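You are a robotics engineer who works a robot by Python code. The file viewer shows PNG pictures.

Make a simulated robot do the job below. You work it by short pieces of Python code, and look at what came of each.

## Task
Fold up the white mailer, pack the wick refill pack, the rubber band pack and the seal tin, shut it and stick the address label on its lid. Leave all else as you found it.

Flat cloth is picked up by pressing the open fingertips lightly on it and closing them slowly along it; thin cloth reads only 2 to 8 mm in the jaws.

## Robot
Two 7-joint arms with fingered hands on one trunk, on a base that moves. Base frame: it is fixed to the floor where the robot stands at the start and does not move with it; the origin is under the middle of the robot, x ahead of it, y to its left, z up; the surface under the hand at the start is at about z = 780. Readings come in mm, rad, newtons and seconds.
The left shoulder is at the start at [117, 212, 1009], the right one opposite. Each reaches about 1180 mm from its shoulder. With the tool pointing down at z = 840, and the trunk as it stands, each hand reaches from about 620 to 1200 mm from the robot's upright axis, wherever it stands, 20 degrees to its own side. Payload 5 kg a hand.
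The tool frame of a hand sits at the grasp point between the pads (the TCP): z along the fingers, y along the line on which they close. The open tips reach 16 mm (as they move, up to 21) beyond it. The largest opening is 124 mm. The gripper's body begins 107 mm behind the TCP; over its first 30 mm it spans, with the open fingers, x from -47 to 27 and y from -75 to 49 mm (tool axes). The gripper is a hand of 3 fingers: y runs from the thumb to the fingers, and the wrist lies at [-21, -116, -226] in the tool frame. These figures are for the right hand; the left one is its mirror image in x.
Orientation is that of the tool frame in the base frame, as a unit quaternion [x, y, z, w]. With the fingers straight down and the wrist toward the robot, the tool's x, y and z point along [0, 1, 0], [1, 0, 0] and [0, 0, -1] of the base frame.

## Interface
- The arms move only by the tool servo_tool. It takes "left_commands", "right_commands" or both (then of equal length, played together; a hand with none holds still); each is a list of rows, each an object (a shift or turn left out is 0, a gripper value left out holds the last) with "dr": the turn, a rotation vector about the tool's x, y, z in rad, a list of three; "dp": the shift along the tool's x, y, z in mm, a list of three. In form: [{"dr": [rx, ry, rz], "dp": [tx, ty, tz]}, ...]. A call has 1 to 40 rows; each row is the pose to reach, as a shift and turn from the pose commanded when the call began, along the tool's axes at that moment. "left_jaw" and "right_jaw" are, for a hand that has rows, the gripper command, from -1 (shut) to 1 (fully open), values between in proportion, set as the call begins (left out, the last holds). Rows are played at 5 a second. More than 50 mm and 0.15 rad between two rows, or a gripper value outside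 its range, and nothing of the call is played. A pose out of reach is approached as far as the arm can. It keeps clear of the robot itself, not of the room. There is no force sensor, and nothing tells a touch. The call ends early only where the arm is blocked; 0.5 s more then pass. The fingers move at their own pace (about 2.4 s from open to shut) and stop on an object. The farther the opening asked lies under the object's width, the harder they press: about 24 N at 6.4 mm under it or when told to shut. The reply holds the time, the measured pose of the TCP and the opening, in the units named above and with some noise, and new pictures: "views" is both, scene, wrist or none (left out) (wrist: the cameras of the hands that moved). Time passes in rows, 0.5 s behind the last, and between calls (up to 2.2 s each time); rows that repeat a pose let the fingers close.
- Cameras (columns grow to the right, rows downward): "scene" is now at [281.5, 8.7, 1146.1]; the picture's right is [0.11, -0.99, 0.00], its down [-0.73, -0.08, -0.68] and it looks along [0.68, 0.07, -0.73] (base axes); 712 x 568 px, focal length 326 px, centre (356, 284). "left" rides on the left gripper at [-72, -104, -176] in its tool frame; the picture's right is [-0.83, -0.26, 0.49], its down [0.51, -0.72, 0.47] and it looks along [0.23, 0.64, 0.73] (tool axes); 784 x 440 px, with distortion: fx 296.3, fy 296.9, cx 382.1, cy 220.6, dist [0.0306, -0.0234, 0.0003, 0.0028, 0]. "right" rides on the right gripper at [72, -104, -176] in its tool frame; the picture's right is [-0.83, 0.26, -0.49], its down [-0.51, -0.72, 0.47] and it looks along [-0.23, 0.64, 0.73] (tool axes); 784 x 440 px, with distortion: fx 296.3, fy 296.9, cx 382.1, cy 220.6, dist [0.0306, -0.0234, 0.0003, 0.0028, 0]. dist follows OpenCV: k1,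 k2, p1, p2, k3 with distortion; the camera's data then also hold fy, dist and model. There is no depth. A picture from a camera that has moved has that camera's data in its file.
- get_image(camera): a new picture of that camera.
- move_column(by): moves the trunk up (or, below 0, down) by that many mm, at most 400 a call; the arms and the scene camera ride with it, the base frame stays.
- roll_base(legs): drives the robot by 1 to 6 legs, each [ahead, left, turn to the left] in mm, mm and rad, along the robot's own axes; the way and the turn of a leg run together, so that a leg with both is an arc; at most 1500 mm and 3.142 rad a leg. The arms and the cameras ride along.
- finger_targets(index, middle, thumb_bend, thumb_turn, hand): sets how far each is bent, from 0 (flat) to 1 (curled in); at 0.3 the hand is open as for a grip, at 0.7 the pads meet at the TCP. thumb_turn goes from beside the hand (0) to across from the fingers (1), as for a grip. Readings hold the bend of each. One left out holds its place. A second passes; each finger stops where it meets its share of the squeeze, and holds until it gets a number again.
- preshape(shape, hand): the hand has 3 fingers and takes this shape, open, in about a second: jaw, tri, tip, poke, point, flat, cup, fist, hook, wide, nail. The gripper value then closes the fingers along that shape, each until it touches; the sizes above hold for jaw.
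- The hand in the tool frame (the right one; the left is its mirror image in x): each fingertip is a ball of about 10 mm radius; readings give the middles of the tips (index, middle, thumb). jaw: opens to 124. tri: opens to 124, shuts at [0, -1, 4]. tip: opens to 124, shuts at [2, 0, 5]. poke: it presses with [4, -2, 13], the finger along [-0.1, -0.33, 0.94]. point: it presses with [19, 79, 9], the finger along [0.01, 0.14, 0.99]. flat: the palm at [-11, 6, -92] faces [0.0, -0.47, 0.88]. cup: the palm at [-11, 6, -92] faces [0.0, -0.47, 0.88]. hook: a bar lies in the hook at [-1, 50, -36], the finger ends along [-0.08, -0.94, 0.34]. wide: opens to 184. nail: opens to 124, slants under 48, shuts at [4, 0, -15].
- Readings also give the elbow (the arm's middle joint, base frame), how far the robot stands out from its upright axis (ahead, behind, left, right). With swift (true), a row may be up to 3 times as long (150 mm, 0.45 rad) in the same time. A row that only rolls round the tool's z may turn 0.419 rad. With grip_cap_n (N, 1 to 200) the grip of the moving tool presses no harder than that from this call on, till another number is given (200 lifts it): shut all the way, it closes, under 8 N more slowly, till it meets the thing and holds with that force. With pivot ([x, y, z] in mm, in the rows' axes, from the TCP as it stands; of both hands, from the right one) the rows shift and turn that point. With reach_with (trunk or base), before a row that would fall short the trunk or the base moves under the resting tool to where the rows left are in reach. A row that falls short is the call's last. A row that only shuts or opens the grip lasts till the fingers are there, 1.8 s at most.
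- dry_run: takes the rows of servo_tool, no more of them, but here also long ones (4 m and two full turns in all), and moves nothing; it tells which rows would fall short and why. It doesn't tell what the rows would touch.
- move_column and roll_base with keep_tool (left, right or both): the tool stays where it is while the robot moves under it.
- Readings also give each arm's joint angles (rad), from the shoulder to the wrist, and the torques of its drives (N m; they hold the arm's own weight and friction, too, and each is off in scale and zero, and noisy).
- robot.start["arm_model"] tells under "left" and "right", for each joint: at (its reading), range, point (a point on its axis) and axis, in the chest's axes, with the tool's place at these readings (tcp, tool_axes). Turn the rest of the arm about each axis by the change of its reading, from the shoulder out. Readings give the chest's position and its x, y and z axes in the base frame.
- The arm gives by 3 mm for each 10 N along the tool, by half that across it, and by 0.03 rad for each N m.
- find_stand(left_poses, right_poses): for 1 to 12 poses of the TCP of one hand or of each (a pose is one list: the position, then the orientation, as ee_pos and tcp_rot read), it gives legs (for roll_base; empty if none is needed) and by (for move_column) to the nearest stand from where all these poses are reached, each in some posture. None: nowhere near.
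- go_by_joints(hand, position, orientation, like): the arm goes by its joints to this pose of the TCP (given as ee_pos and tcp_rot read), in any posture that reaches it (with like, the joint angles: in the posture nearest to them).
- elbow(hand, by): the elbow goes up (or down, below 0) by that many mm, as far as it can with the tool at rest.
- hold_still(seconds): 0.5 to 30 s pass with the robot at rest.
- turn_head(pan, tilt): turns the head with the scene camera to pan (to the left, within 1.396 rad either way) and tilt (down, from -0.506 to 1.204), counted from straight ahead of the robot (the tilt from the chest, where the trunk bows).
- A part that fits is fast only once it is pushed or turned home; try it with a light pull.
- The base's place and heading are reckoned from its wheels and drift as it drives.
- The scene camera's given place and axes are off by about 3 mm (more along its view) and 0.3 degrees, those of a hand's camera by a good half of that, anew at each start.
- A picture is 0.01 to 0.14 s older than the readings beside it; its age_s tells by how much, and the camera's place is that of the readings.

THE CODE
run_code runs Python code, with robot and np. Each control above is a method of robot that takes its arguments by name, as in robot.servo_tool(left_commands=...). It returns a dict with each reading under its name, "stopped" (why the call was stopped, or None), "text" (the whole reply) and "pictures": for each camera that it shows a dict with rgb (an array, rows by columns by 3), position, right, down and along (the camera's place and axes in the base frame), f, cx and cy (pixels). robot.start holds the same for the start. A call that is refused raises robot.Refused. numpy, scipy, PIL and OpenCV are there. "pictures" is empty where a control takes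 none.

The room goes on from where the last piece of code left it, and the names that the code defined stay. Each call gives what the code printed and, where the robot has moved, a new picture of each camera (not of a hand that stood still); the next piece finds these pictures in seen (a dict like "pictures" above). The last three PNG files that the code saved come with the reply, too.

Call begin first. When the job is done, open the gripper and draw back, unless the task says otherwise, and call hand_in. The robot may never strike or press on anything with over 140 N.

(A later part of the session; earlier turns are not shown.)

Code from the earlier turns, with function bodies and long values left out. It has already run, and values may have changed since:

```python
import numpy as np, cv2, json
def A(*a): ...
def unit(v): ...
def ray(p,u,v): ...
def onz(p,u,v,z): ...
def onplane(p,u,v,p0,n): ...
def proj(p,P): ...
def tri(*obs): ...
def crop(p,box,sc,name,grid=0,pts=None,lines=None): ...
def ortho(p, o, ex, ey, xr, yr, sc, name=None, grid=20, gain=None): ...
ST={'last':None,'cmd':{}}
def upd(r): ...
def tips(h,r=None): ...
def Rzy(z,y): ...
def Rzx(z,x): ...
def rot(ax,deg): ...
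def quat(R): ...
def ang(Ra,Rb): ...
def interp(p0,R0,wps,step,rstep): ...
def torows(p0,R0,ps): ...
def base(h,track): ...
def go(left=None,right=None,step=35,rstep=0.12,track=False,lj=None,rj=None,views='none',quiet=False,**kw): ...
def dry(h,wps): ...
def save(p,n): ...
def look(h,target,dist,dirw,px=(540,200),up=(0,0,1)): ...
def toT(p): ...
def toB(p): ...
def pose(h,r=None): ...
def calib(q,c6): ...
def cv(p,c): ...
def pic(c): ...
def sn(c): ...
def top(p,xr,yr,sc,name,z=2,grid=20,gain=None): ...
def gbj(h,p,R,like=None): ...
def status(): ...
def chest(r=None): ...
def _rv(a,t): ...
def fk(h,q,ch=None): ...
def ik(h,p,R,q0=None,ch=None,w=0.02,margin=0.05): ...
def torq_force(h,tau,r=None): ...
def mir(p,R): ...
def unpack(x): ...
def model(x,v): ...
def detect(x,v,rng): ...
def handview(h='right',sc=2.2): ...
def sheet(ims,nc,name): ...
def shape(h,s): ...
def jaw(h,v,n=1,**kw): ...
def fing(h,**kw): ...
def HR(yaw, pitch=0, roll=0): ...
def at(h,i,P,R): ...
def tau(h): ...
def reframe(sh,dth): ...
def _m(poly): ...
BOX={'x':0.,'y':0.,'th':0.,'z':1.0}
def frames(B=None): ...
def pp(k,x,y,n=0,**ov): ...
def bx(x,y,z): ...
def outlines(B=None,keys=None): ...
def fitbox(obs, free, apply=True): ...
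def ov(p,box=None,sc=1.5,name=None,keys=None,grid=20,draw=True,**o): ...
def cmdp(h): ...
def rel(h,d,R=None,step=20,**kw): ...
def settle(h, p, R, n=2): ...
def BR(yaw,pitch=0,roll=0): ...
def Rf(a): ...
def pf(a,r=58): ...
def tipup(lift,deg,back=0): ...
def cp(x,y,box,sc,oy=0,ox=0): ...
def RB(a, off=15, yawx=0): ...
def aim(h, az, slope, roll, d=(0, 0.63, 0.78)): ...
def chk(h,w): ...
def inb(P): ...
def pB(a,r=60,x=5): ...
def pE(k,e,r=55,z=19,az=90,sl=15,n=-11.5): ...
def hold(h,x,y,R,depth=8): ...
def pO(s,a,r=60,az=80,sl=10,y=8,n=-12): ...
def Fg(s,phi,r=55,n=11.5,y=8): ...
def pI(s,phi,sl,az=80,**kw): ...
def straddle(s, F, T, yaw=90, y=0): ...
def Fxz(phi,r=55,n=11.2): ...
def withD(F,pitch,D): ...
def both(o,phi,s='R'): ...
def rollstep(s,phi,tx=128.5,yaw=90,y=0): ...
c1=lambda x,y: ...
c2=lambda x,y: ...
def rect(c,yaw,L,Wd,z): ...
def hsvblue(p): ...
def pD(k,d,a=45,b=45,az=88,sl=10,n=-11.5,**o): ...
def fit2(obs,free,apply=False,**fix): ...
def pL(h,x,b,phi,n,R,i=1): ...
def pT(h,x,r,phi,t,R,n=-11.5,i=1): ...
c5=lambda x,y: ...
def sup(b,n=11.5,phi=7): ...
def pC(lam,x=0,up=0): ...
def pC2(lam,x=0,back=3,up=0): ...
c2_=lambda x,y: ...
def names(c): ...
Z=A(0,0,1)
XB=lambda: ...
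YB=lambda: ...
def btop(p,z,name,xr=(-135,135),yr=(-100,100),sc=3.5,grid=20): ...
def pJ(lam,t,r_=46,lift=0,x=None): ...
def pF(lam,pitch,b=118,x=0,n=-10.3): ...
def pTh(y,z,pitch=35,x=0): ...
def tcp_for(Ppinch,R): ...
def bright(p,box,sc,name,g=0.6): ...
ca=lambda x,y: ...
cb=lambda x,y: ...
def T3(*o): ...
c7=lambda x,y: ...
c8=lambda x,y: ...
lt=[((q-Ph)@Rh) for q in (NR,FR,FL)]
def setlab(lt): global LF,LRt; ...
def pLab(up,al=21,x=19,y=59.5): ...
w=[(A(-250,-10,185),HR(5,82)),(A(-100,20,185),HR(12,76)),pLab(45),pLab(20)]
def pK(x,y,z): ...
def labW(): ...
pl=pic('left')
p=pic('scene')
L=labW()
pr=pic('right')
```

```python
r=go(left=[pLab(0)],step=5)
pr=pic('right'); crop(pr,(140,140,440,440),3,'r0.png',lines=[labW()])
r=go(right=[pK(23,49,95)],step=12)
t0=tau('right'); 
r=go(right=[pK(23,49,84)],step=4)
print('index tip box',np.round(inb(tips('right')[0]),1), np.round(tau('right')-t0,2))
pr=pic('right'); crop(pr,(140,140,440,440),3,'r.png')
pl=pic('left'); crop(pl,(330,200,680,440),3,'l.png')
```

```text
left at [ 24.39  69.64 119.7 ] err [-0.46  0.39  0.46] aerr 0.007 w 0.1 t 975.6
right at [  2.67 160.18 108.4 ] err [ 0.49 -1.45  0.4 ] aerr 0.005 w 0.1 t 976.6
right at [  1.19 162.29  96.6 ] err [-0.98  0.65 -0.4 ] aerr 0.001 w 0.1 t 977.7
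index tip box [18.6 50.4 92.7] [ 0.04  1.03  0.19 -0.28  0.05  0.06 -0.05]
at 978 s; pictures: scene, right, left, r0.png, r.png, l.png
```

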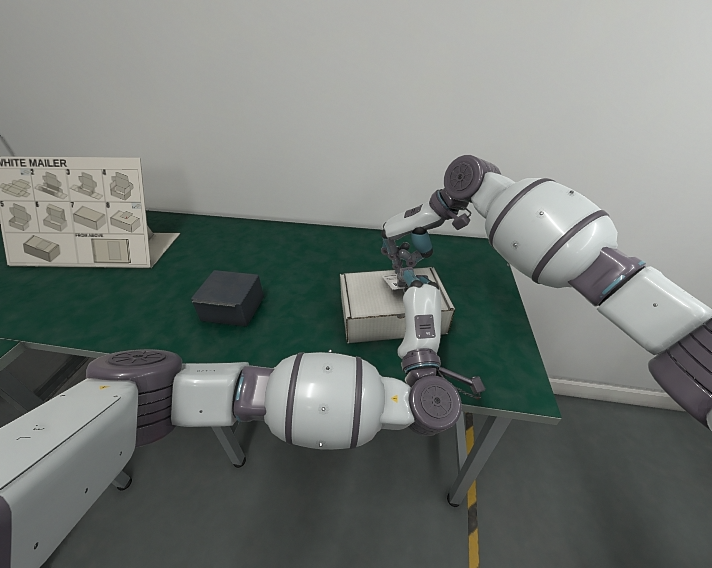

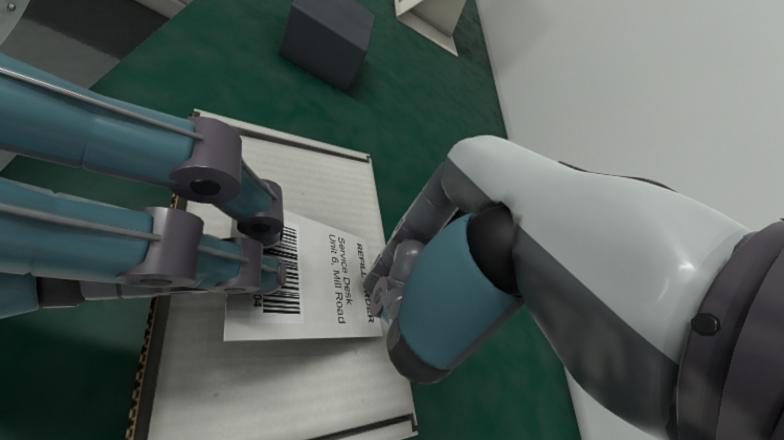

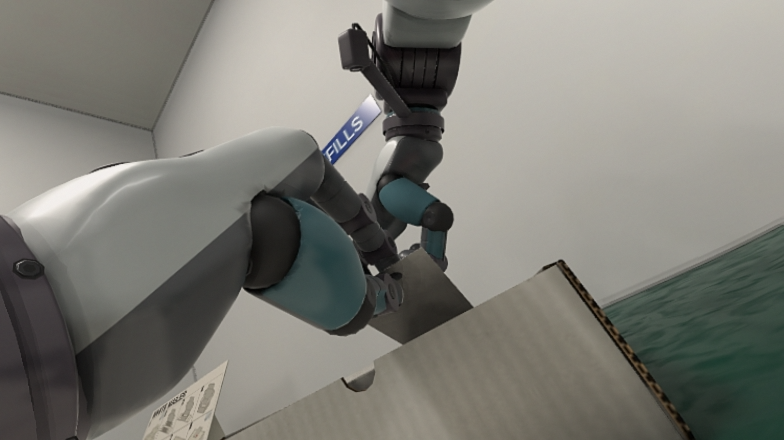

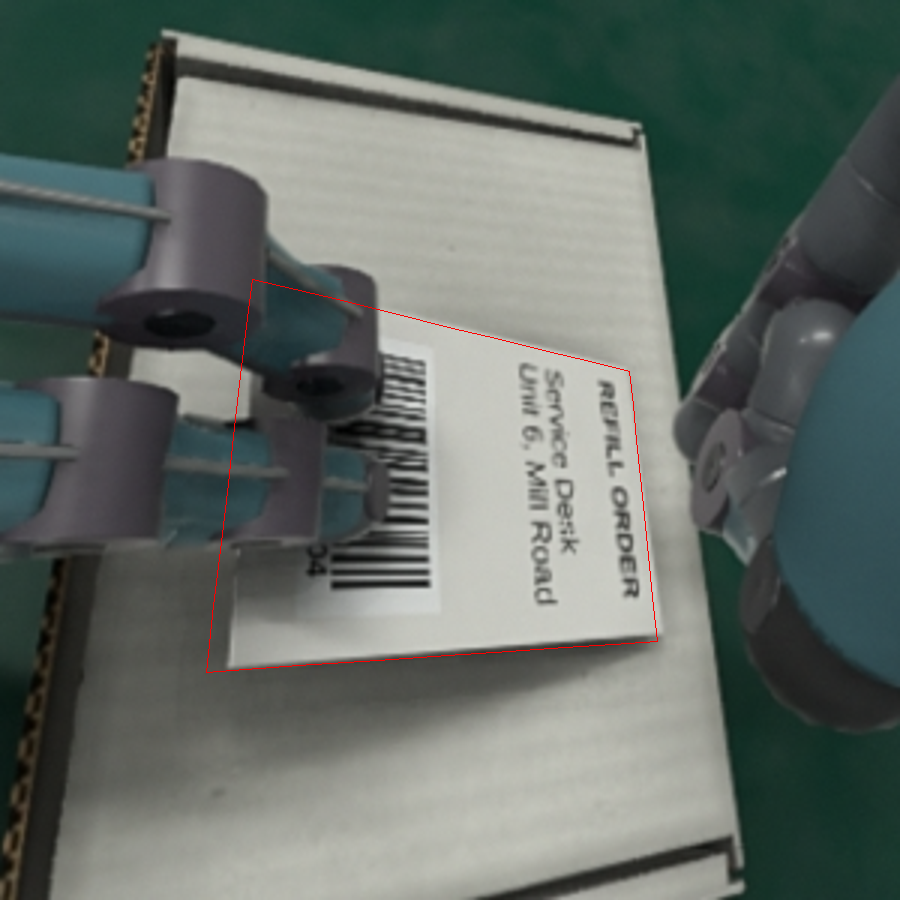

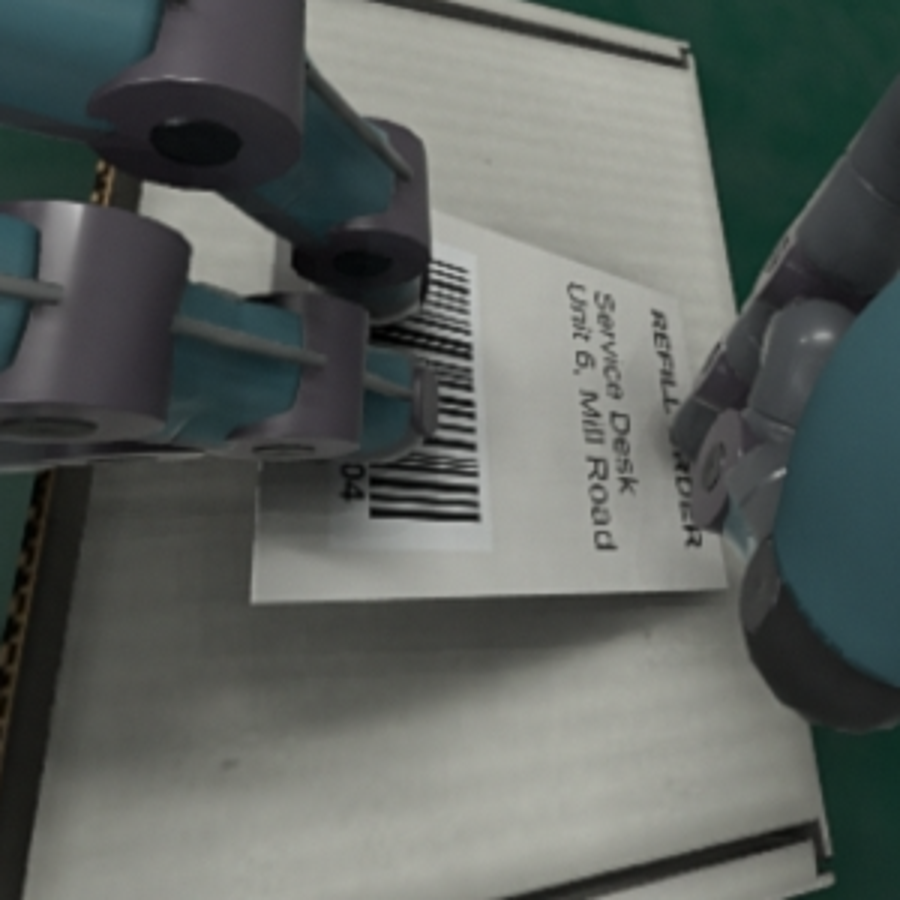

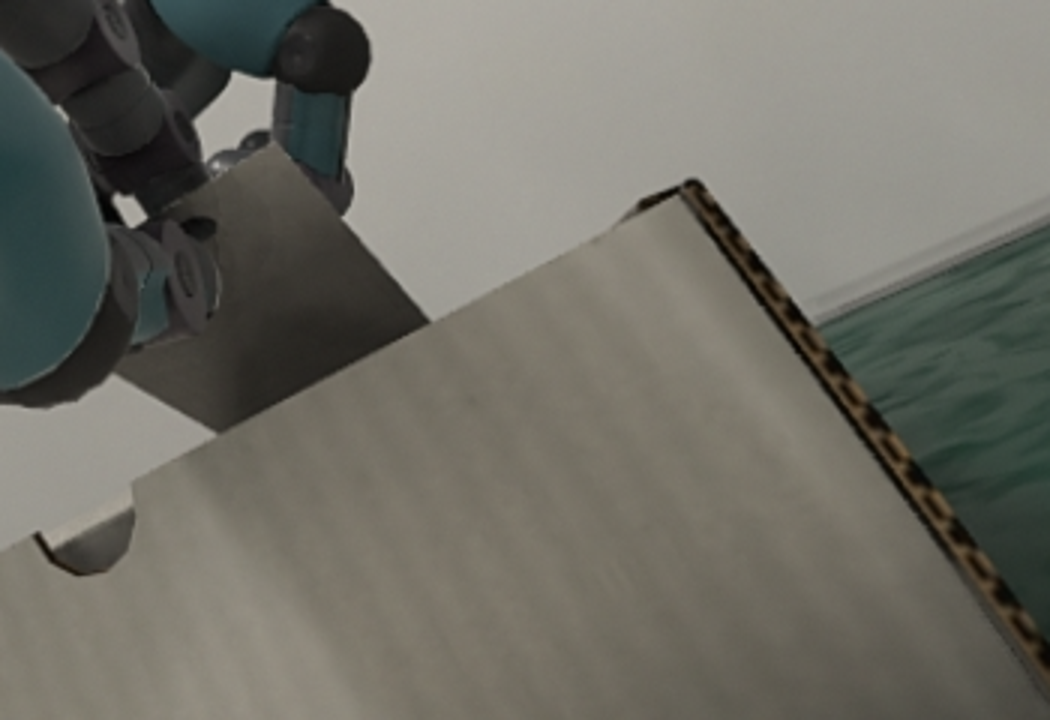

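```python
ST['cmd']['right']=pK(23,49,84)
for dz in (3,3):
    r=rel('right',(0,0,-dz),step=2,quiet=True)
    print('index tip box',np.round(inb(tips('right')[0]),1), np.round(pose('right')[0]-cmdp('right')[0],1), np.round(tau('right')-t0,2))
pr=pic('right'); crop(pr,(140,140,440,440),3,'r.png')
pl=pic('left'); crop(pl,(330,200,680,440),3,'l.png')
```

```text
index tip box [20.  48.6 90.2] [ 0.8 -0.7  0.1] [-2.02  0.96 -2.01 -0.18 -0.24 -0.3  -0.03]
index tip box [19.  50.1 91.8] [-0.5  0.5  4.7] [-5.43  0.88 -4.79 -1.41 -0.46 -0.85 -0.19]
at 979 s; pictures: scene, r.png, l.png
```

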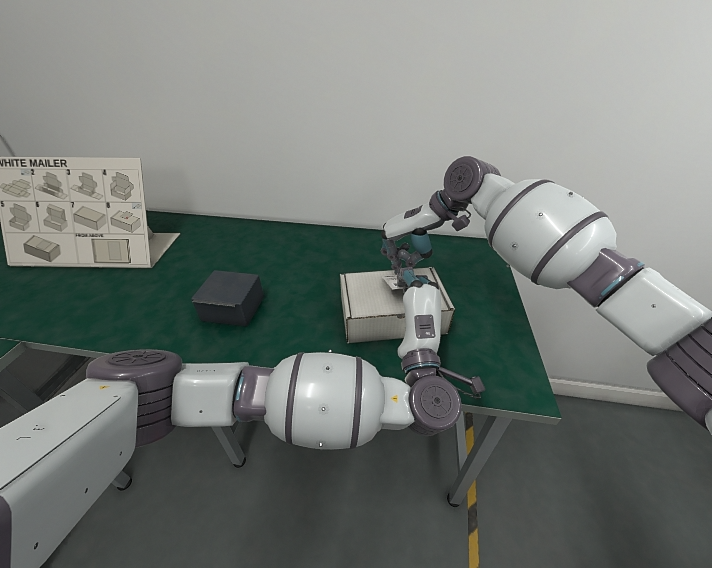

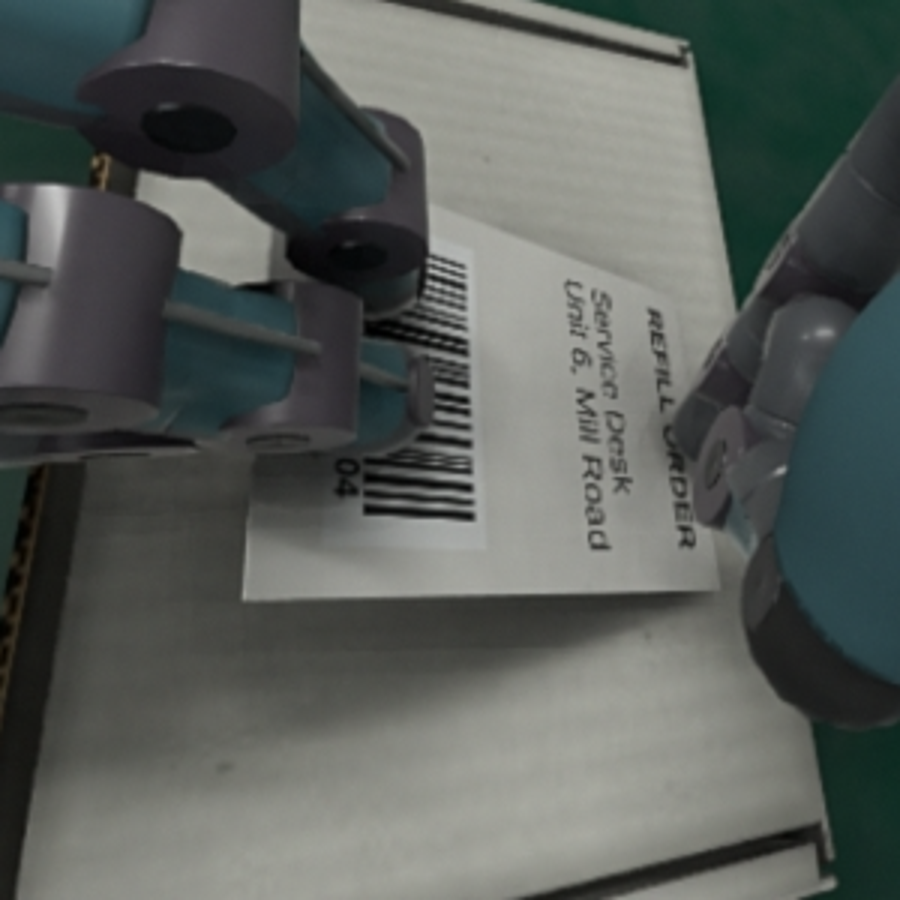

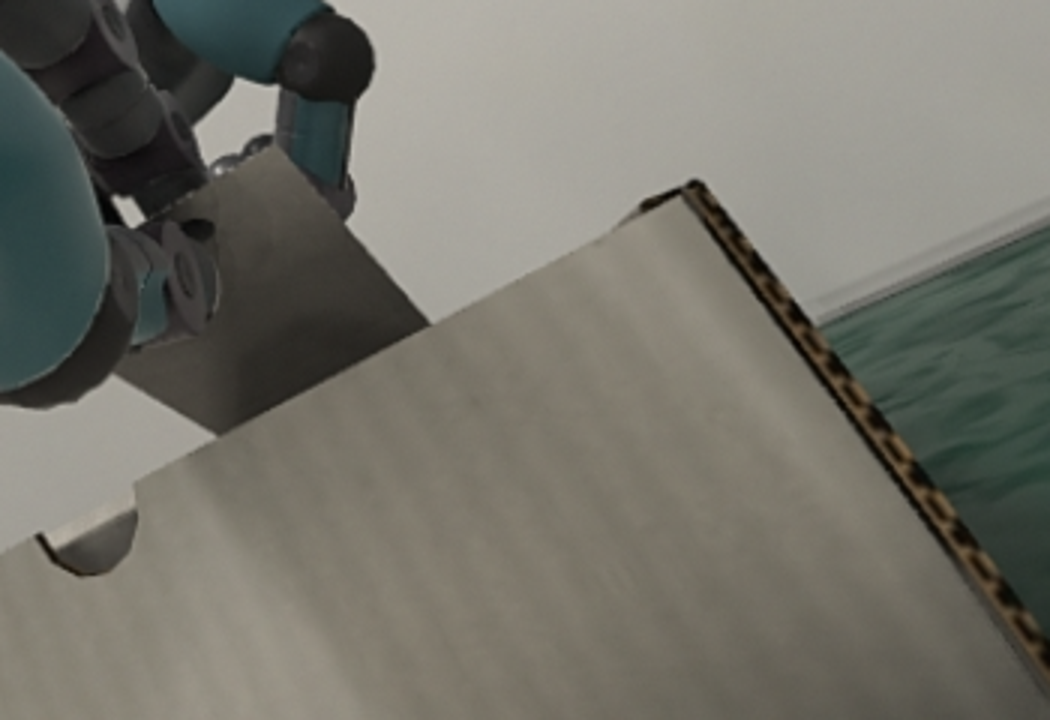

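```python
r=jaw('left',-0.8,3)
print(np.round([inb(t) for t in tips('left')],1))
pl=pic('left'); crop(pl,(330,200,680,440),3,'l0.png')
ST['cmd']['left']=pose('left')
r=rel('left',-YB()*14,step=3,quiet=True)
print(np.round([inb(t) for t in tips('left')],1))
print('index tip box',np.round(inb(tips('right')[0]),1), np.round(pose('right')[0]-cmdp('right')[0],1), np.round(tau('right')-t0,2))
pr=pic('right'); crop(pr,(140,140,440,440),3,'r.png')
pl=pic('left'); crop(pl,(330,200,680,440),3,'l.png')
```

```text
[[ 27.5 -32.1 132.3]
 [  2.6 -31.6 133.1]
 [ 17.1 -43.6 102.6]]
[[ 27.6 -46.5 131.5]
 [  2.7 -45.9 132.3]
 [ 17.1 -58.  101.8]]
index tip box [19.6 51.2 90.8] [-0.5  1.3  3.2] [-4.15  1.88 -4.14 -1.51 -0.76 -0.81 -0.12]
at 983 s; pictures: scene, left, l0.png, r.png, l.png
```

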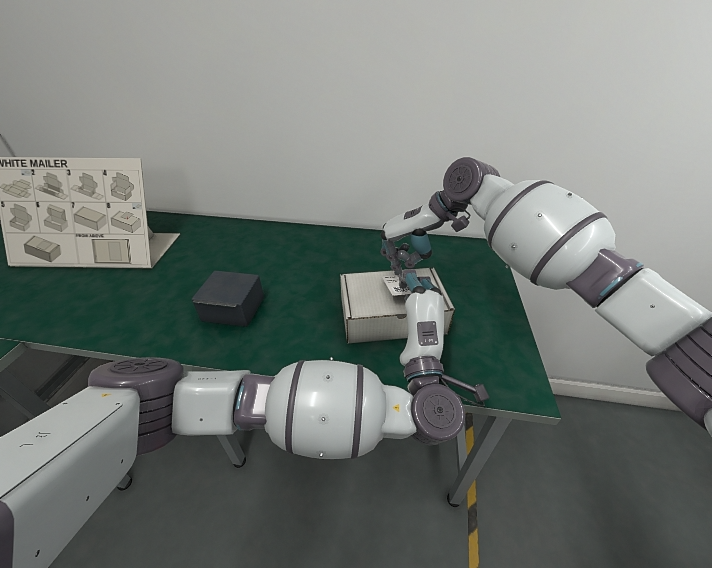

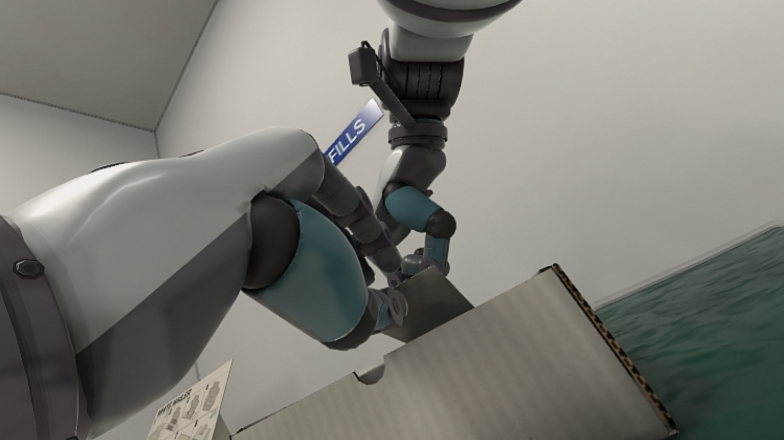

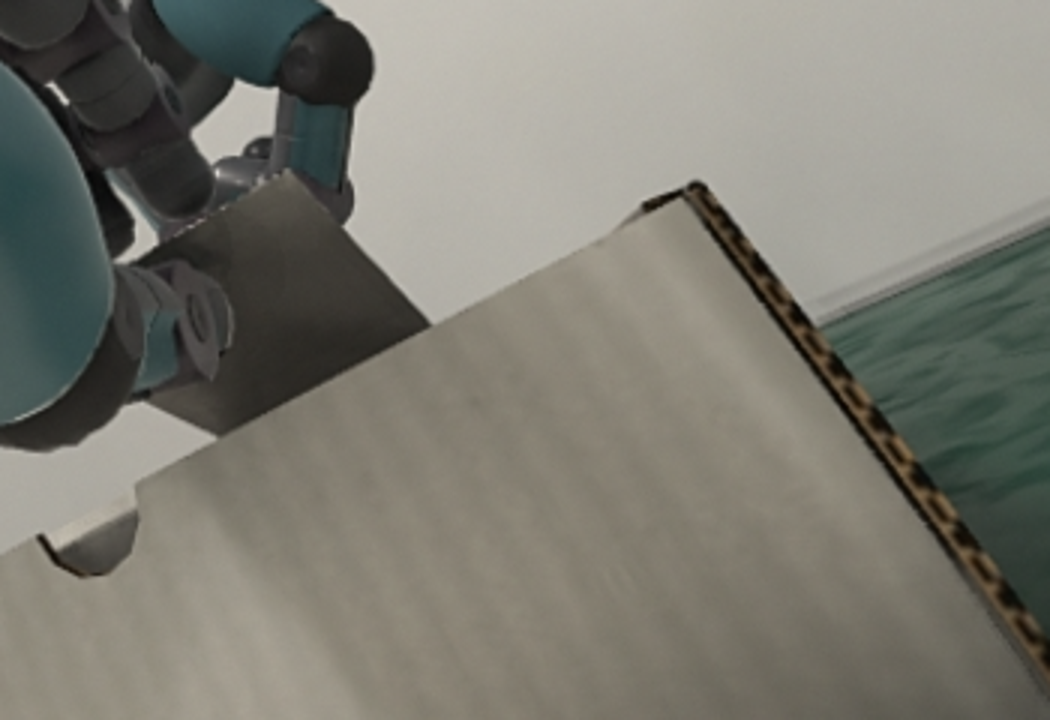

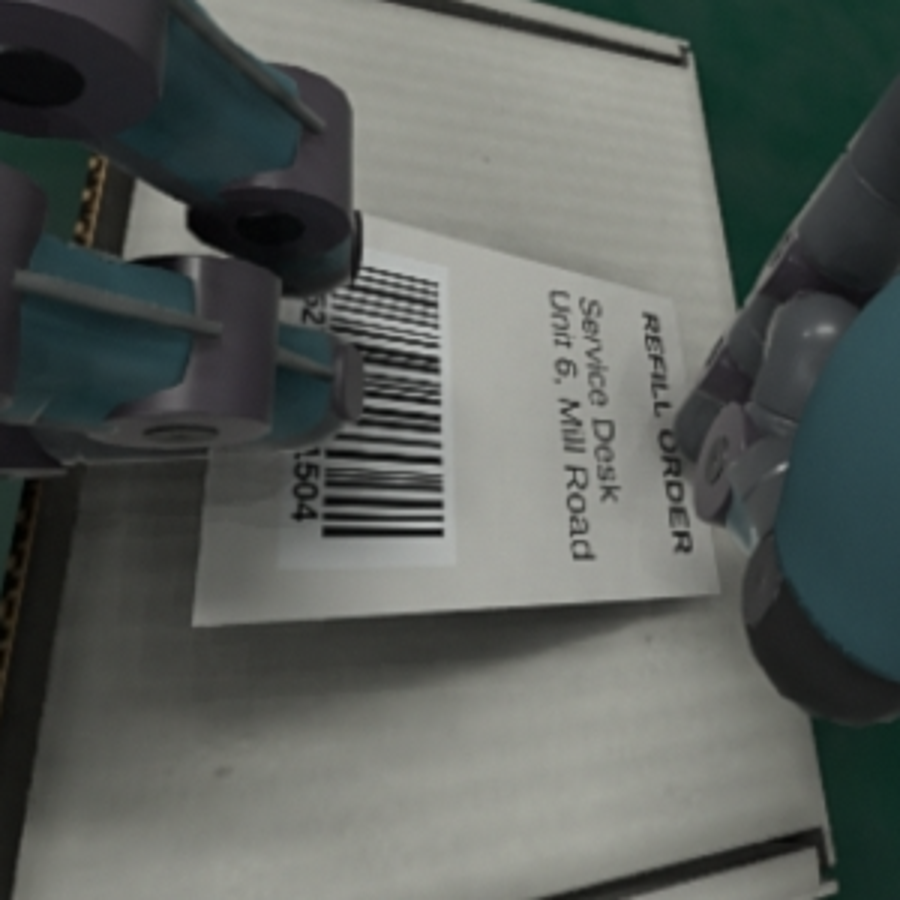

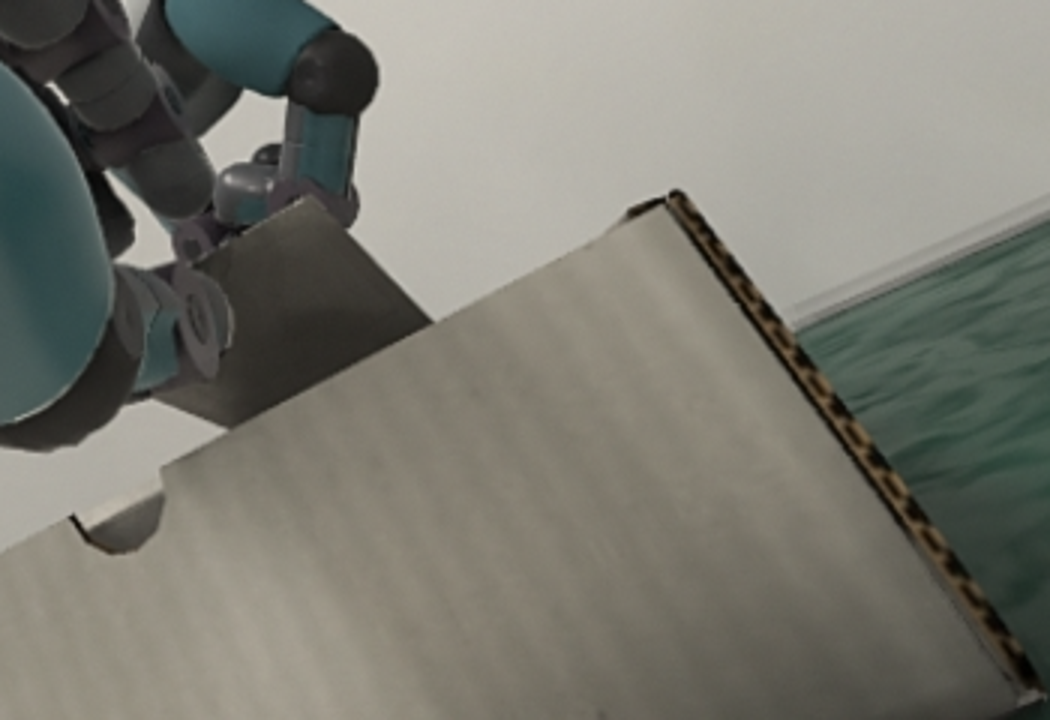

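```python
r=rel('left',-YB()*22,step=2.5,quiet=True)
r=rel('left',-YB()*30+Z*10,step=10,quiet=True)
print(np.round([inb(t) for t in tips('left')],1))
print('index tip box',np.round(inb(tips('right')[0]),1), np.round(pose('right')[0]-cmdp('right')[0],1), np.round(tau('right')-t0,2))
pr=pic('right'); crop(pr,(140,140,440,440),3,'r.png')
pl=pic('left'); crop(pl,(330,200,680,440),3,'l.png')
```

```text
[[  28.6  -98.9  142.2]
 [   3.7  -98.4  143. ]
 [  18.1 -110.4  112.5]]
index tip box [22.  49.7 89.4] [-0.7  1.1  1. ] [-2.24  1.36 -2.09 -0.54 -0.28 -0.26 -0.09]
at 986 s; pictures: scene, left, r.png, l.png
```

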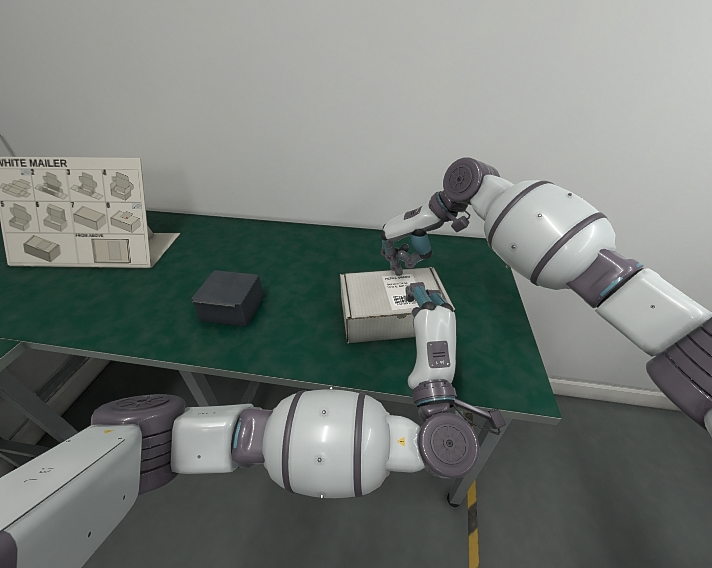

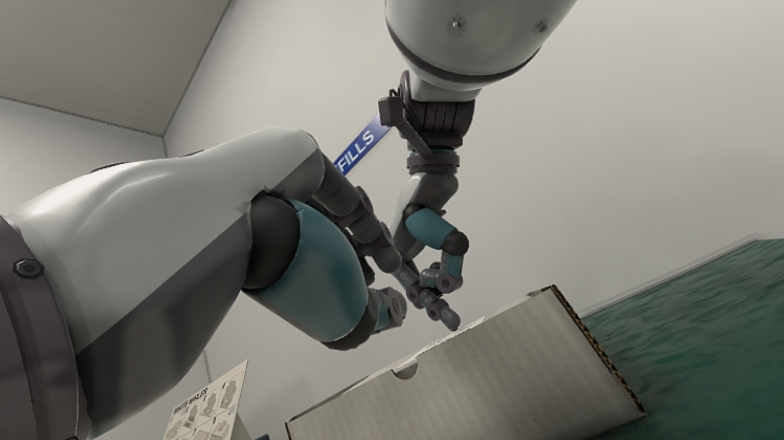

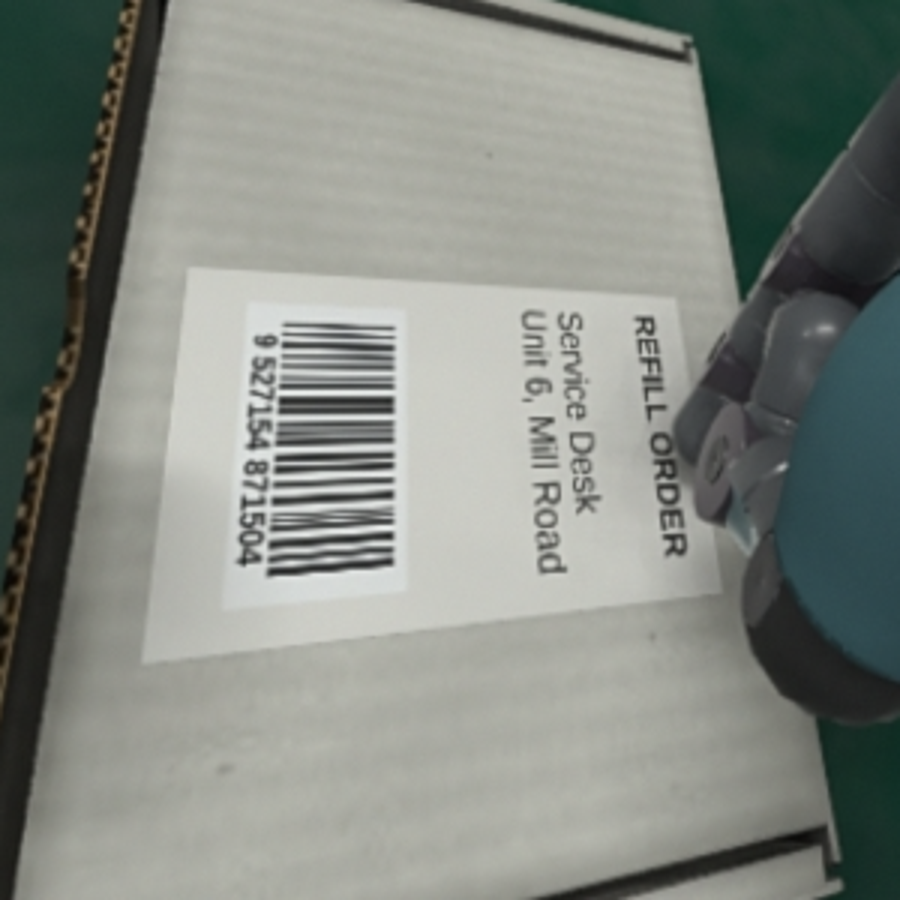

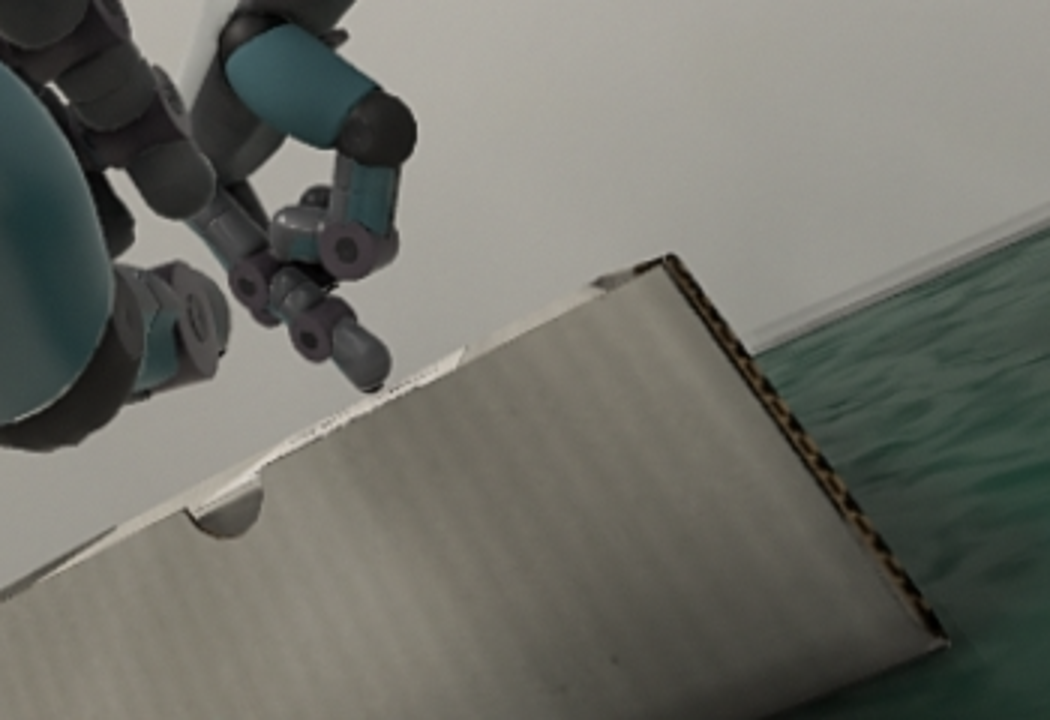

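```python
r=rel('left',-YB()*35+Z*8,step=12,quiet=True)
r=rel('right',(0,0,-3),step=2,quiet=True)
print('index tip box',np.round(inb(tips('right')[0]),1), np.round(pose('right')[0]-cmdp('right')[0],1), np.round(tau('right')-t0,2))
upd(robot.hold_still(seconds=1.0))
pr=pic('right'); btop(pr,79,'t.png')
r=rel('right',(0,0,20),step=6,quiet=True)
r=go(right=[pK(23,0,95)],step=12)
pr=pic('right'); btop(pr,78.5,'t2.png')
pl=pic('left'); crop(pl,(330,200,680,440),3,'l.png')
```

```text
index tip box [22.1 49.9 88.9] [-0.5  0.4  3.9] [-5.46  0.88 -3.6  -1.41 -0.56 -0.18 -0.2 ]
right at [ 16.45 116.49 107.3 ] err [ 0.36  1.84 -0.7 ] aerr 0.004 w 0.1 t 992.2
at 992 s; pictures: scene, right, left, t.png, t2.png, l.png
```

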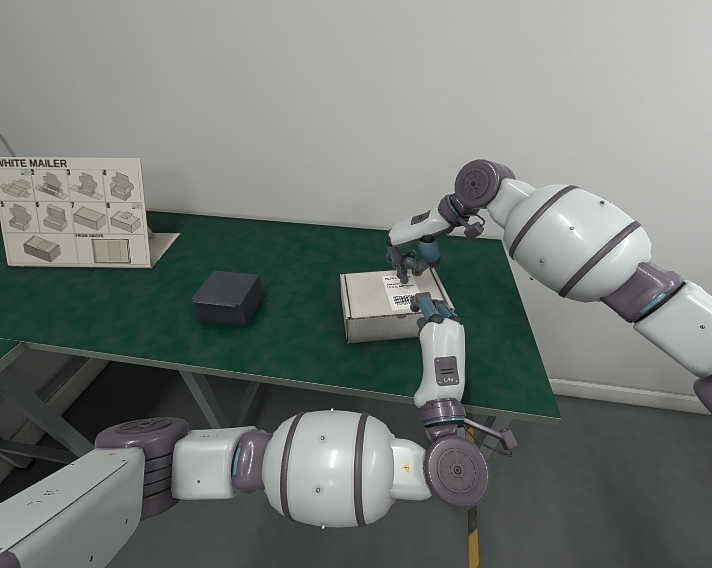

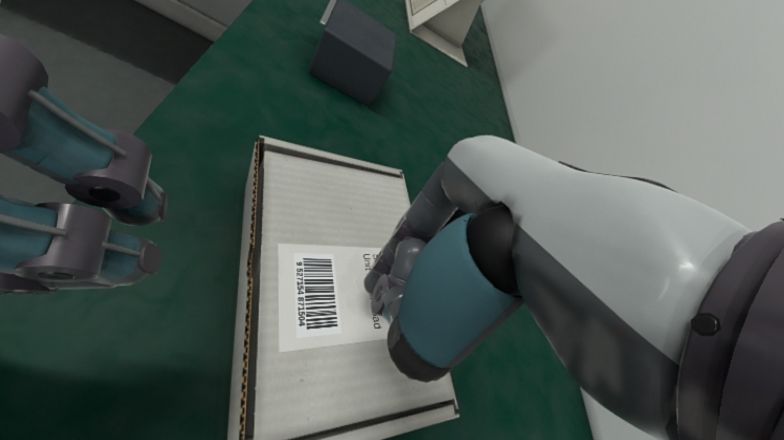

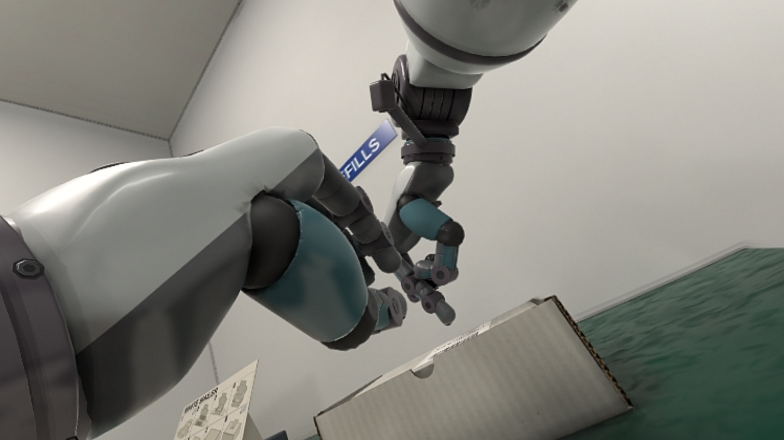

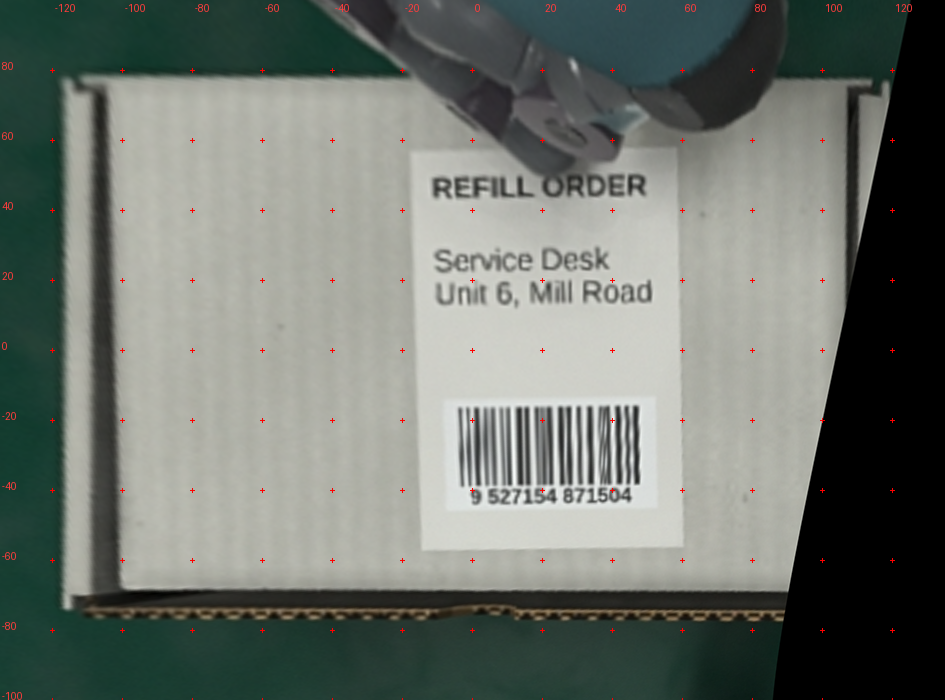

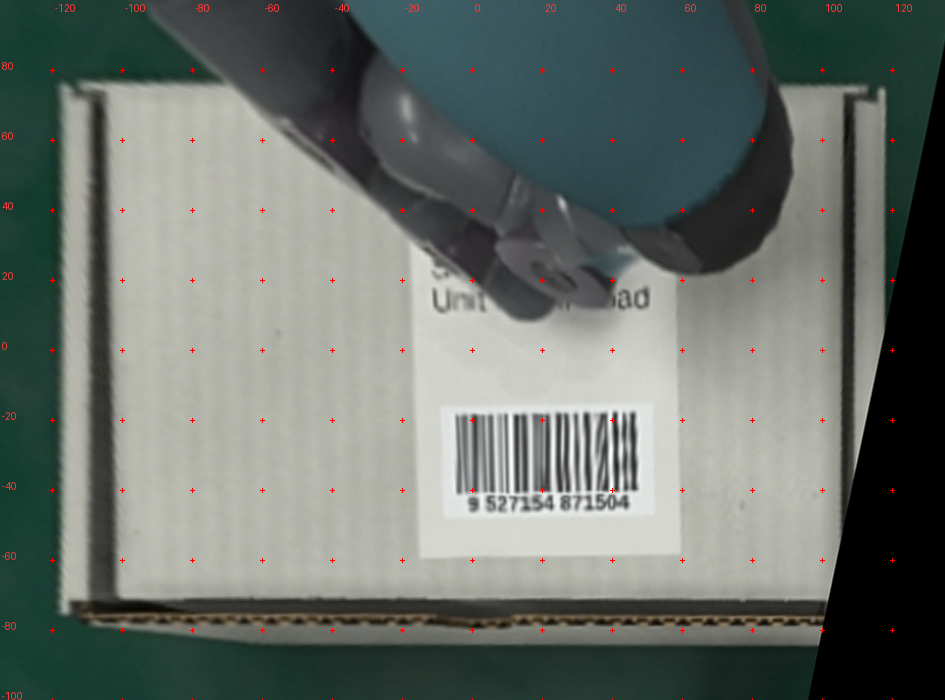

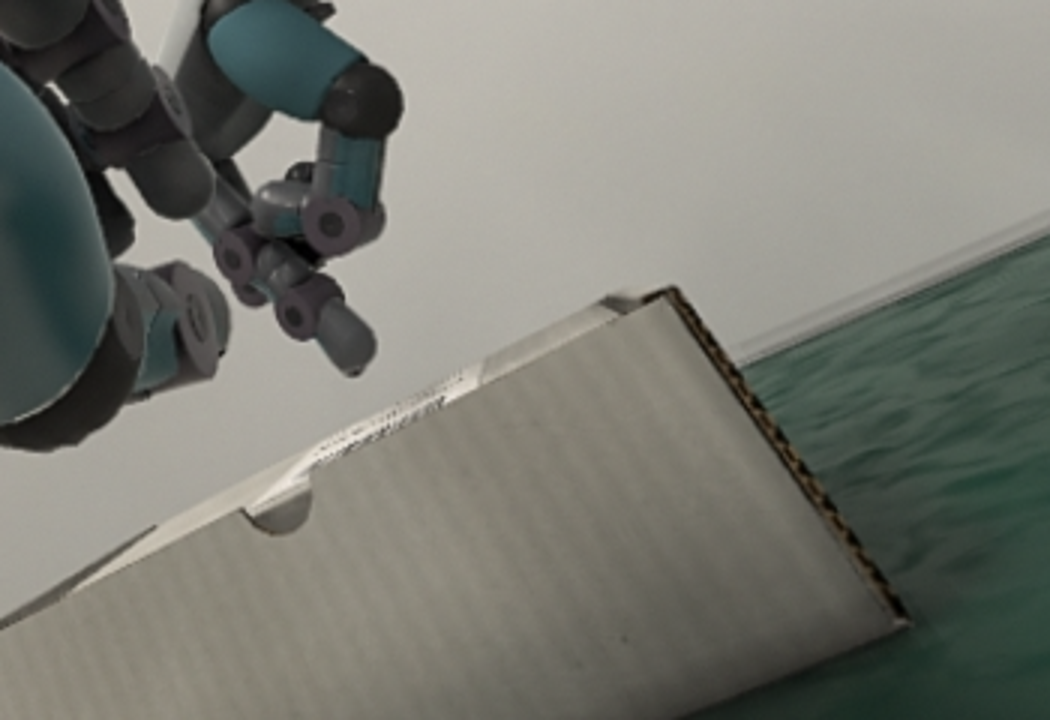

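```python
def lidz(y): return 78+0.0275*y
def pressL(x,y,dep=5,hold=0.8,log=True):
    go(right=[pK(x+2,y,lidz(y)+9)],step=12,quiet=True)
    ST['cmd']['right']=pK(x+2,y,lidz(y)+9)
    tb=tau('right')
    rel('right',(0,0,-9-dep),step=3,quiet=True)
    upd(robot.hold_still(seconds=hold))
    s=(np.round(inb(tips('right')[0]),1), np.round(pose('right')[0]-cmdp('right')[0],1), np.round(tau('right')-tb,1))
    rel('right',(0,0,9+dep),step=5,quiet=True)
    if log: print((x,y),*s)
for xy in [(21,0),(21,-26),(-6,-48),(21,-48),(49,-48)]:
    pressL(*xy)
pr=pic('right'); btop(pr,78,'t.png')
pl=pic('left'); crop(pl,(330,200,680,440),3,'l.png')
```

```text
(21, 0) [21.8 -1.  86.7] [ 0.6 -1.3  4.3] [-5.7 -1.  -4.9 -1.1 -0.1 -1.1 -0.2]
(21, -26) [ 20.8 -27.6  86.9] [-0.7 -1.2  4.4] [-6.1  1.8 -5.3 -1.8 -0.9 -0.6 -0.2]
(-6, -48) [ -5.7 -45.8  84.8] [1.2 0.9 4.6] [-5.1  1.2 -3.7  0.2 -0.2 -0.9  0.1]
(21, -48) [ 17.8 -48.3  85.8] [-1.8 -1.4  5. ] [-4.  -0.  -3.7 -1.  -0.6 -0.4 -0.3]
(49, -48) [ 46.5 -48.4  85.9] [-1.4 -1.4  5. ] [-5.7 -0.1 -3.5 -0.7 -0.3 -0.7 -0. ]
at 1014 s; pictures: scene, right, t.png, l.png
```

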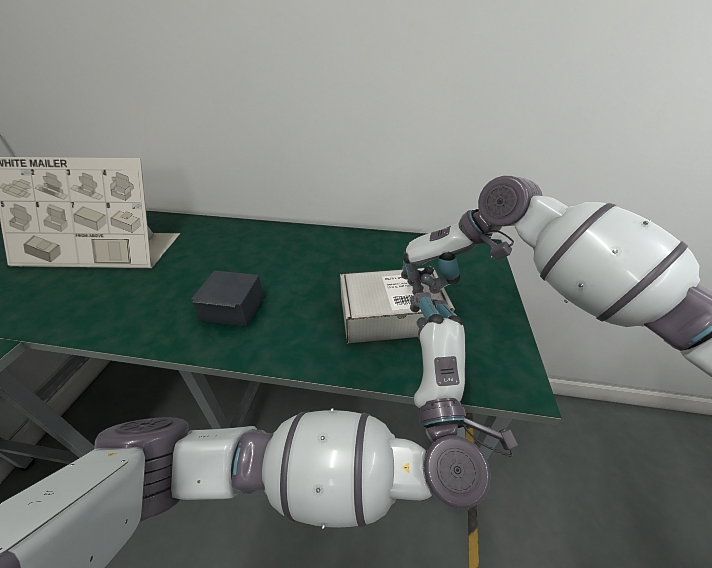

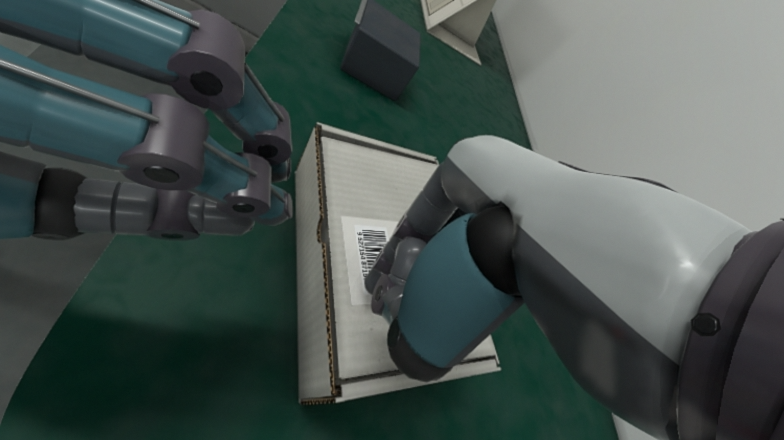

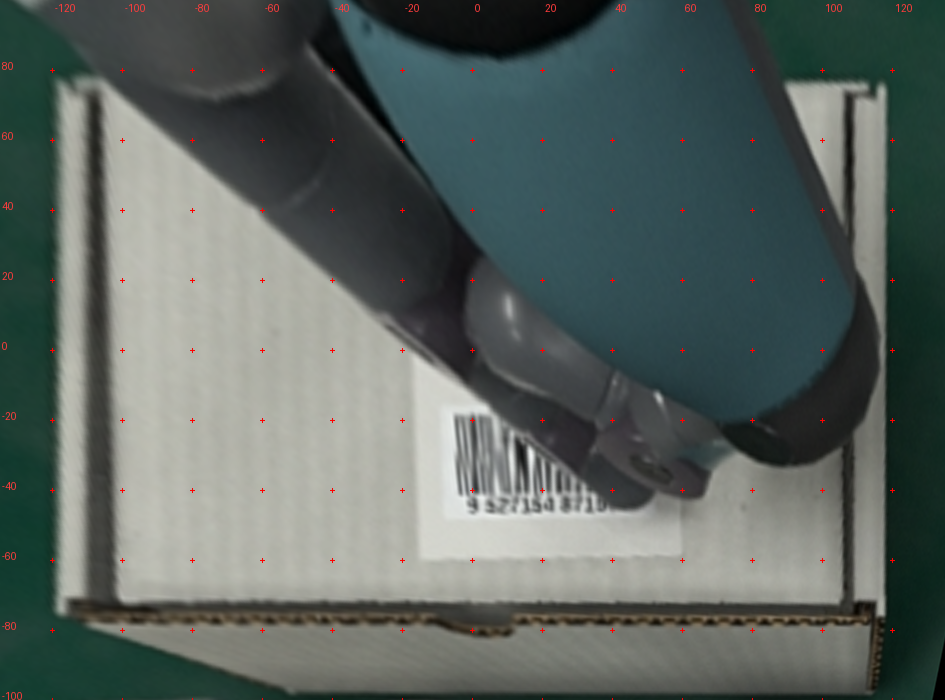

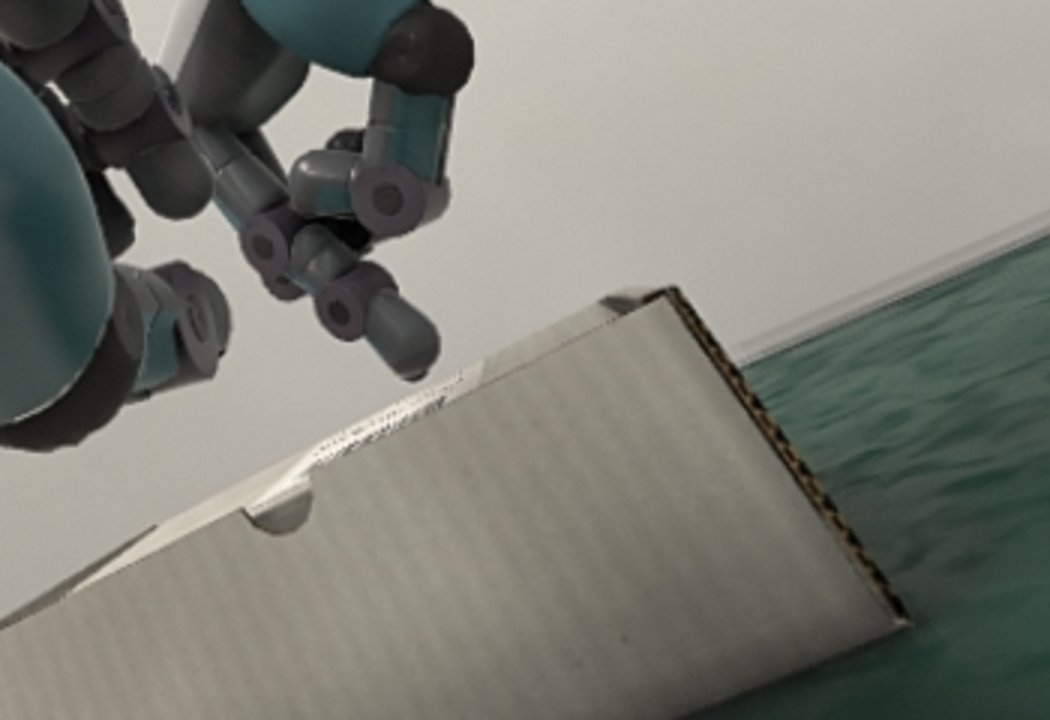

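```python
r=rel('left',-YB()*30+Z*10,step=12,quiet=True)
for xy in [(49,-24),(49,0),(48,24),(48,47),(21,47),(21,24),(-7,47),(-7,24),(-7,0),(-6,-24)]:
    pressL(*xy,hold=0.6)
pressL(21,0,dep=7,hold=2.0)
r=go(right=[pK(23,0,100),pK(30,75,120)],step=15)
pr=pic('right'); btop(pr,78,'t.png')
pl=pic('left'); crop(pl,(330,200,680,440),3,'l.png')
```

```text
(49, -24) [ 50.5 -22.6  85.2] [0.9 1.9 4.4] [-4.4  1.3 -2.2 -0.4 -0.6 -0.9 -0.2]
(49, 0) [50.5  1.3 88.4] [-0.6  1.7  5.2] [-7.   0.7 -5.6 -1.4 -0.9 -1.  -0.3]
(48, 24) [46.3 22.9 87.4] [-1.5 -1.   4.1] [-5.7 -0.3 -3.2 -1.4 -0.6 -0.7 -0.1]
(48, 47) [46.4 46.4 88.7] [-0.6 -1.2  4.2] [-8.2  0.5 -5.4 -1.6 -0.9 -1.2 -0.3]
(21, 47) [20.1 46.8 89.4] [0.2 0.4 5.6] [-5.8  0.5 -6.1 -2.9 -1.2 -1.2 -0. ]
(21, 24) [20.8 24.2 87.2] [-0.2 -0.3  4.7] [-5.5  1.7 -4.5 -2.2 -0.9 -1.1 -0.1]
(-7, 47) [-7.9 48.9 87.5] [-0.5  1.5  4.3] [-3.9  0.8 -3.5 -0.8 -0.3 -0.6 -0.2]
(-7, 24) [-8.4 24.7 87.1] [-1.2  0.2  4.2] [-7.8  0.4 -6.1 -1.2 -0.7 -1.3 -0.2]
(-7, 0) [-9.3  1.8 87.2] [-2.1 -0.6  5.6] [-5.1  0.7 -3.5 -0.4 -0.7 -0.9 -0. ]
(-6, -24) [ -5.7 -24.1  86.2] [1.6 0.4 5.2] [-4.5  0.  -3.  -0.3 -0.7 -0.6 -0.1]
(21, 0) [17.1  2.3 87.6] [-2.7  1.3  8. ] [-6.2  0.7 -5.5 -1.8 -1.  -1.  -0.3]
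right at [  1.79 188.86 134.8 ] err [0.29 0.31 1.8 ] aerr 0.002 w 0.1 t 1062.6
at 1063 s; pictures: scene, right, left, t.png, l.png
```

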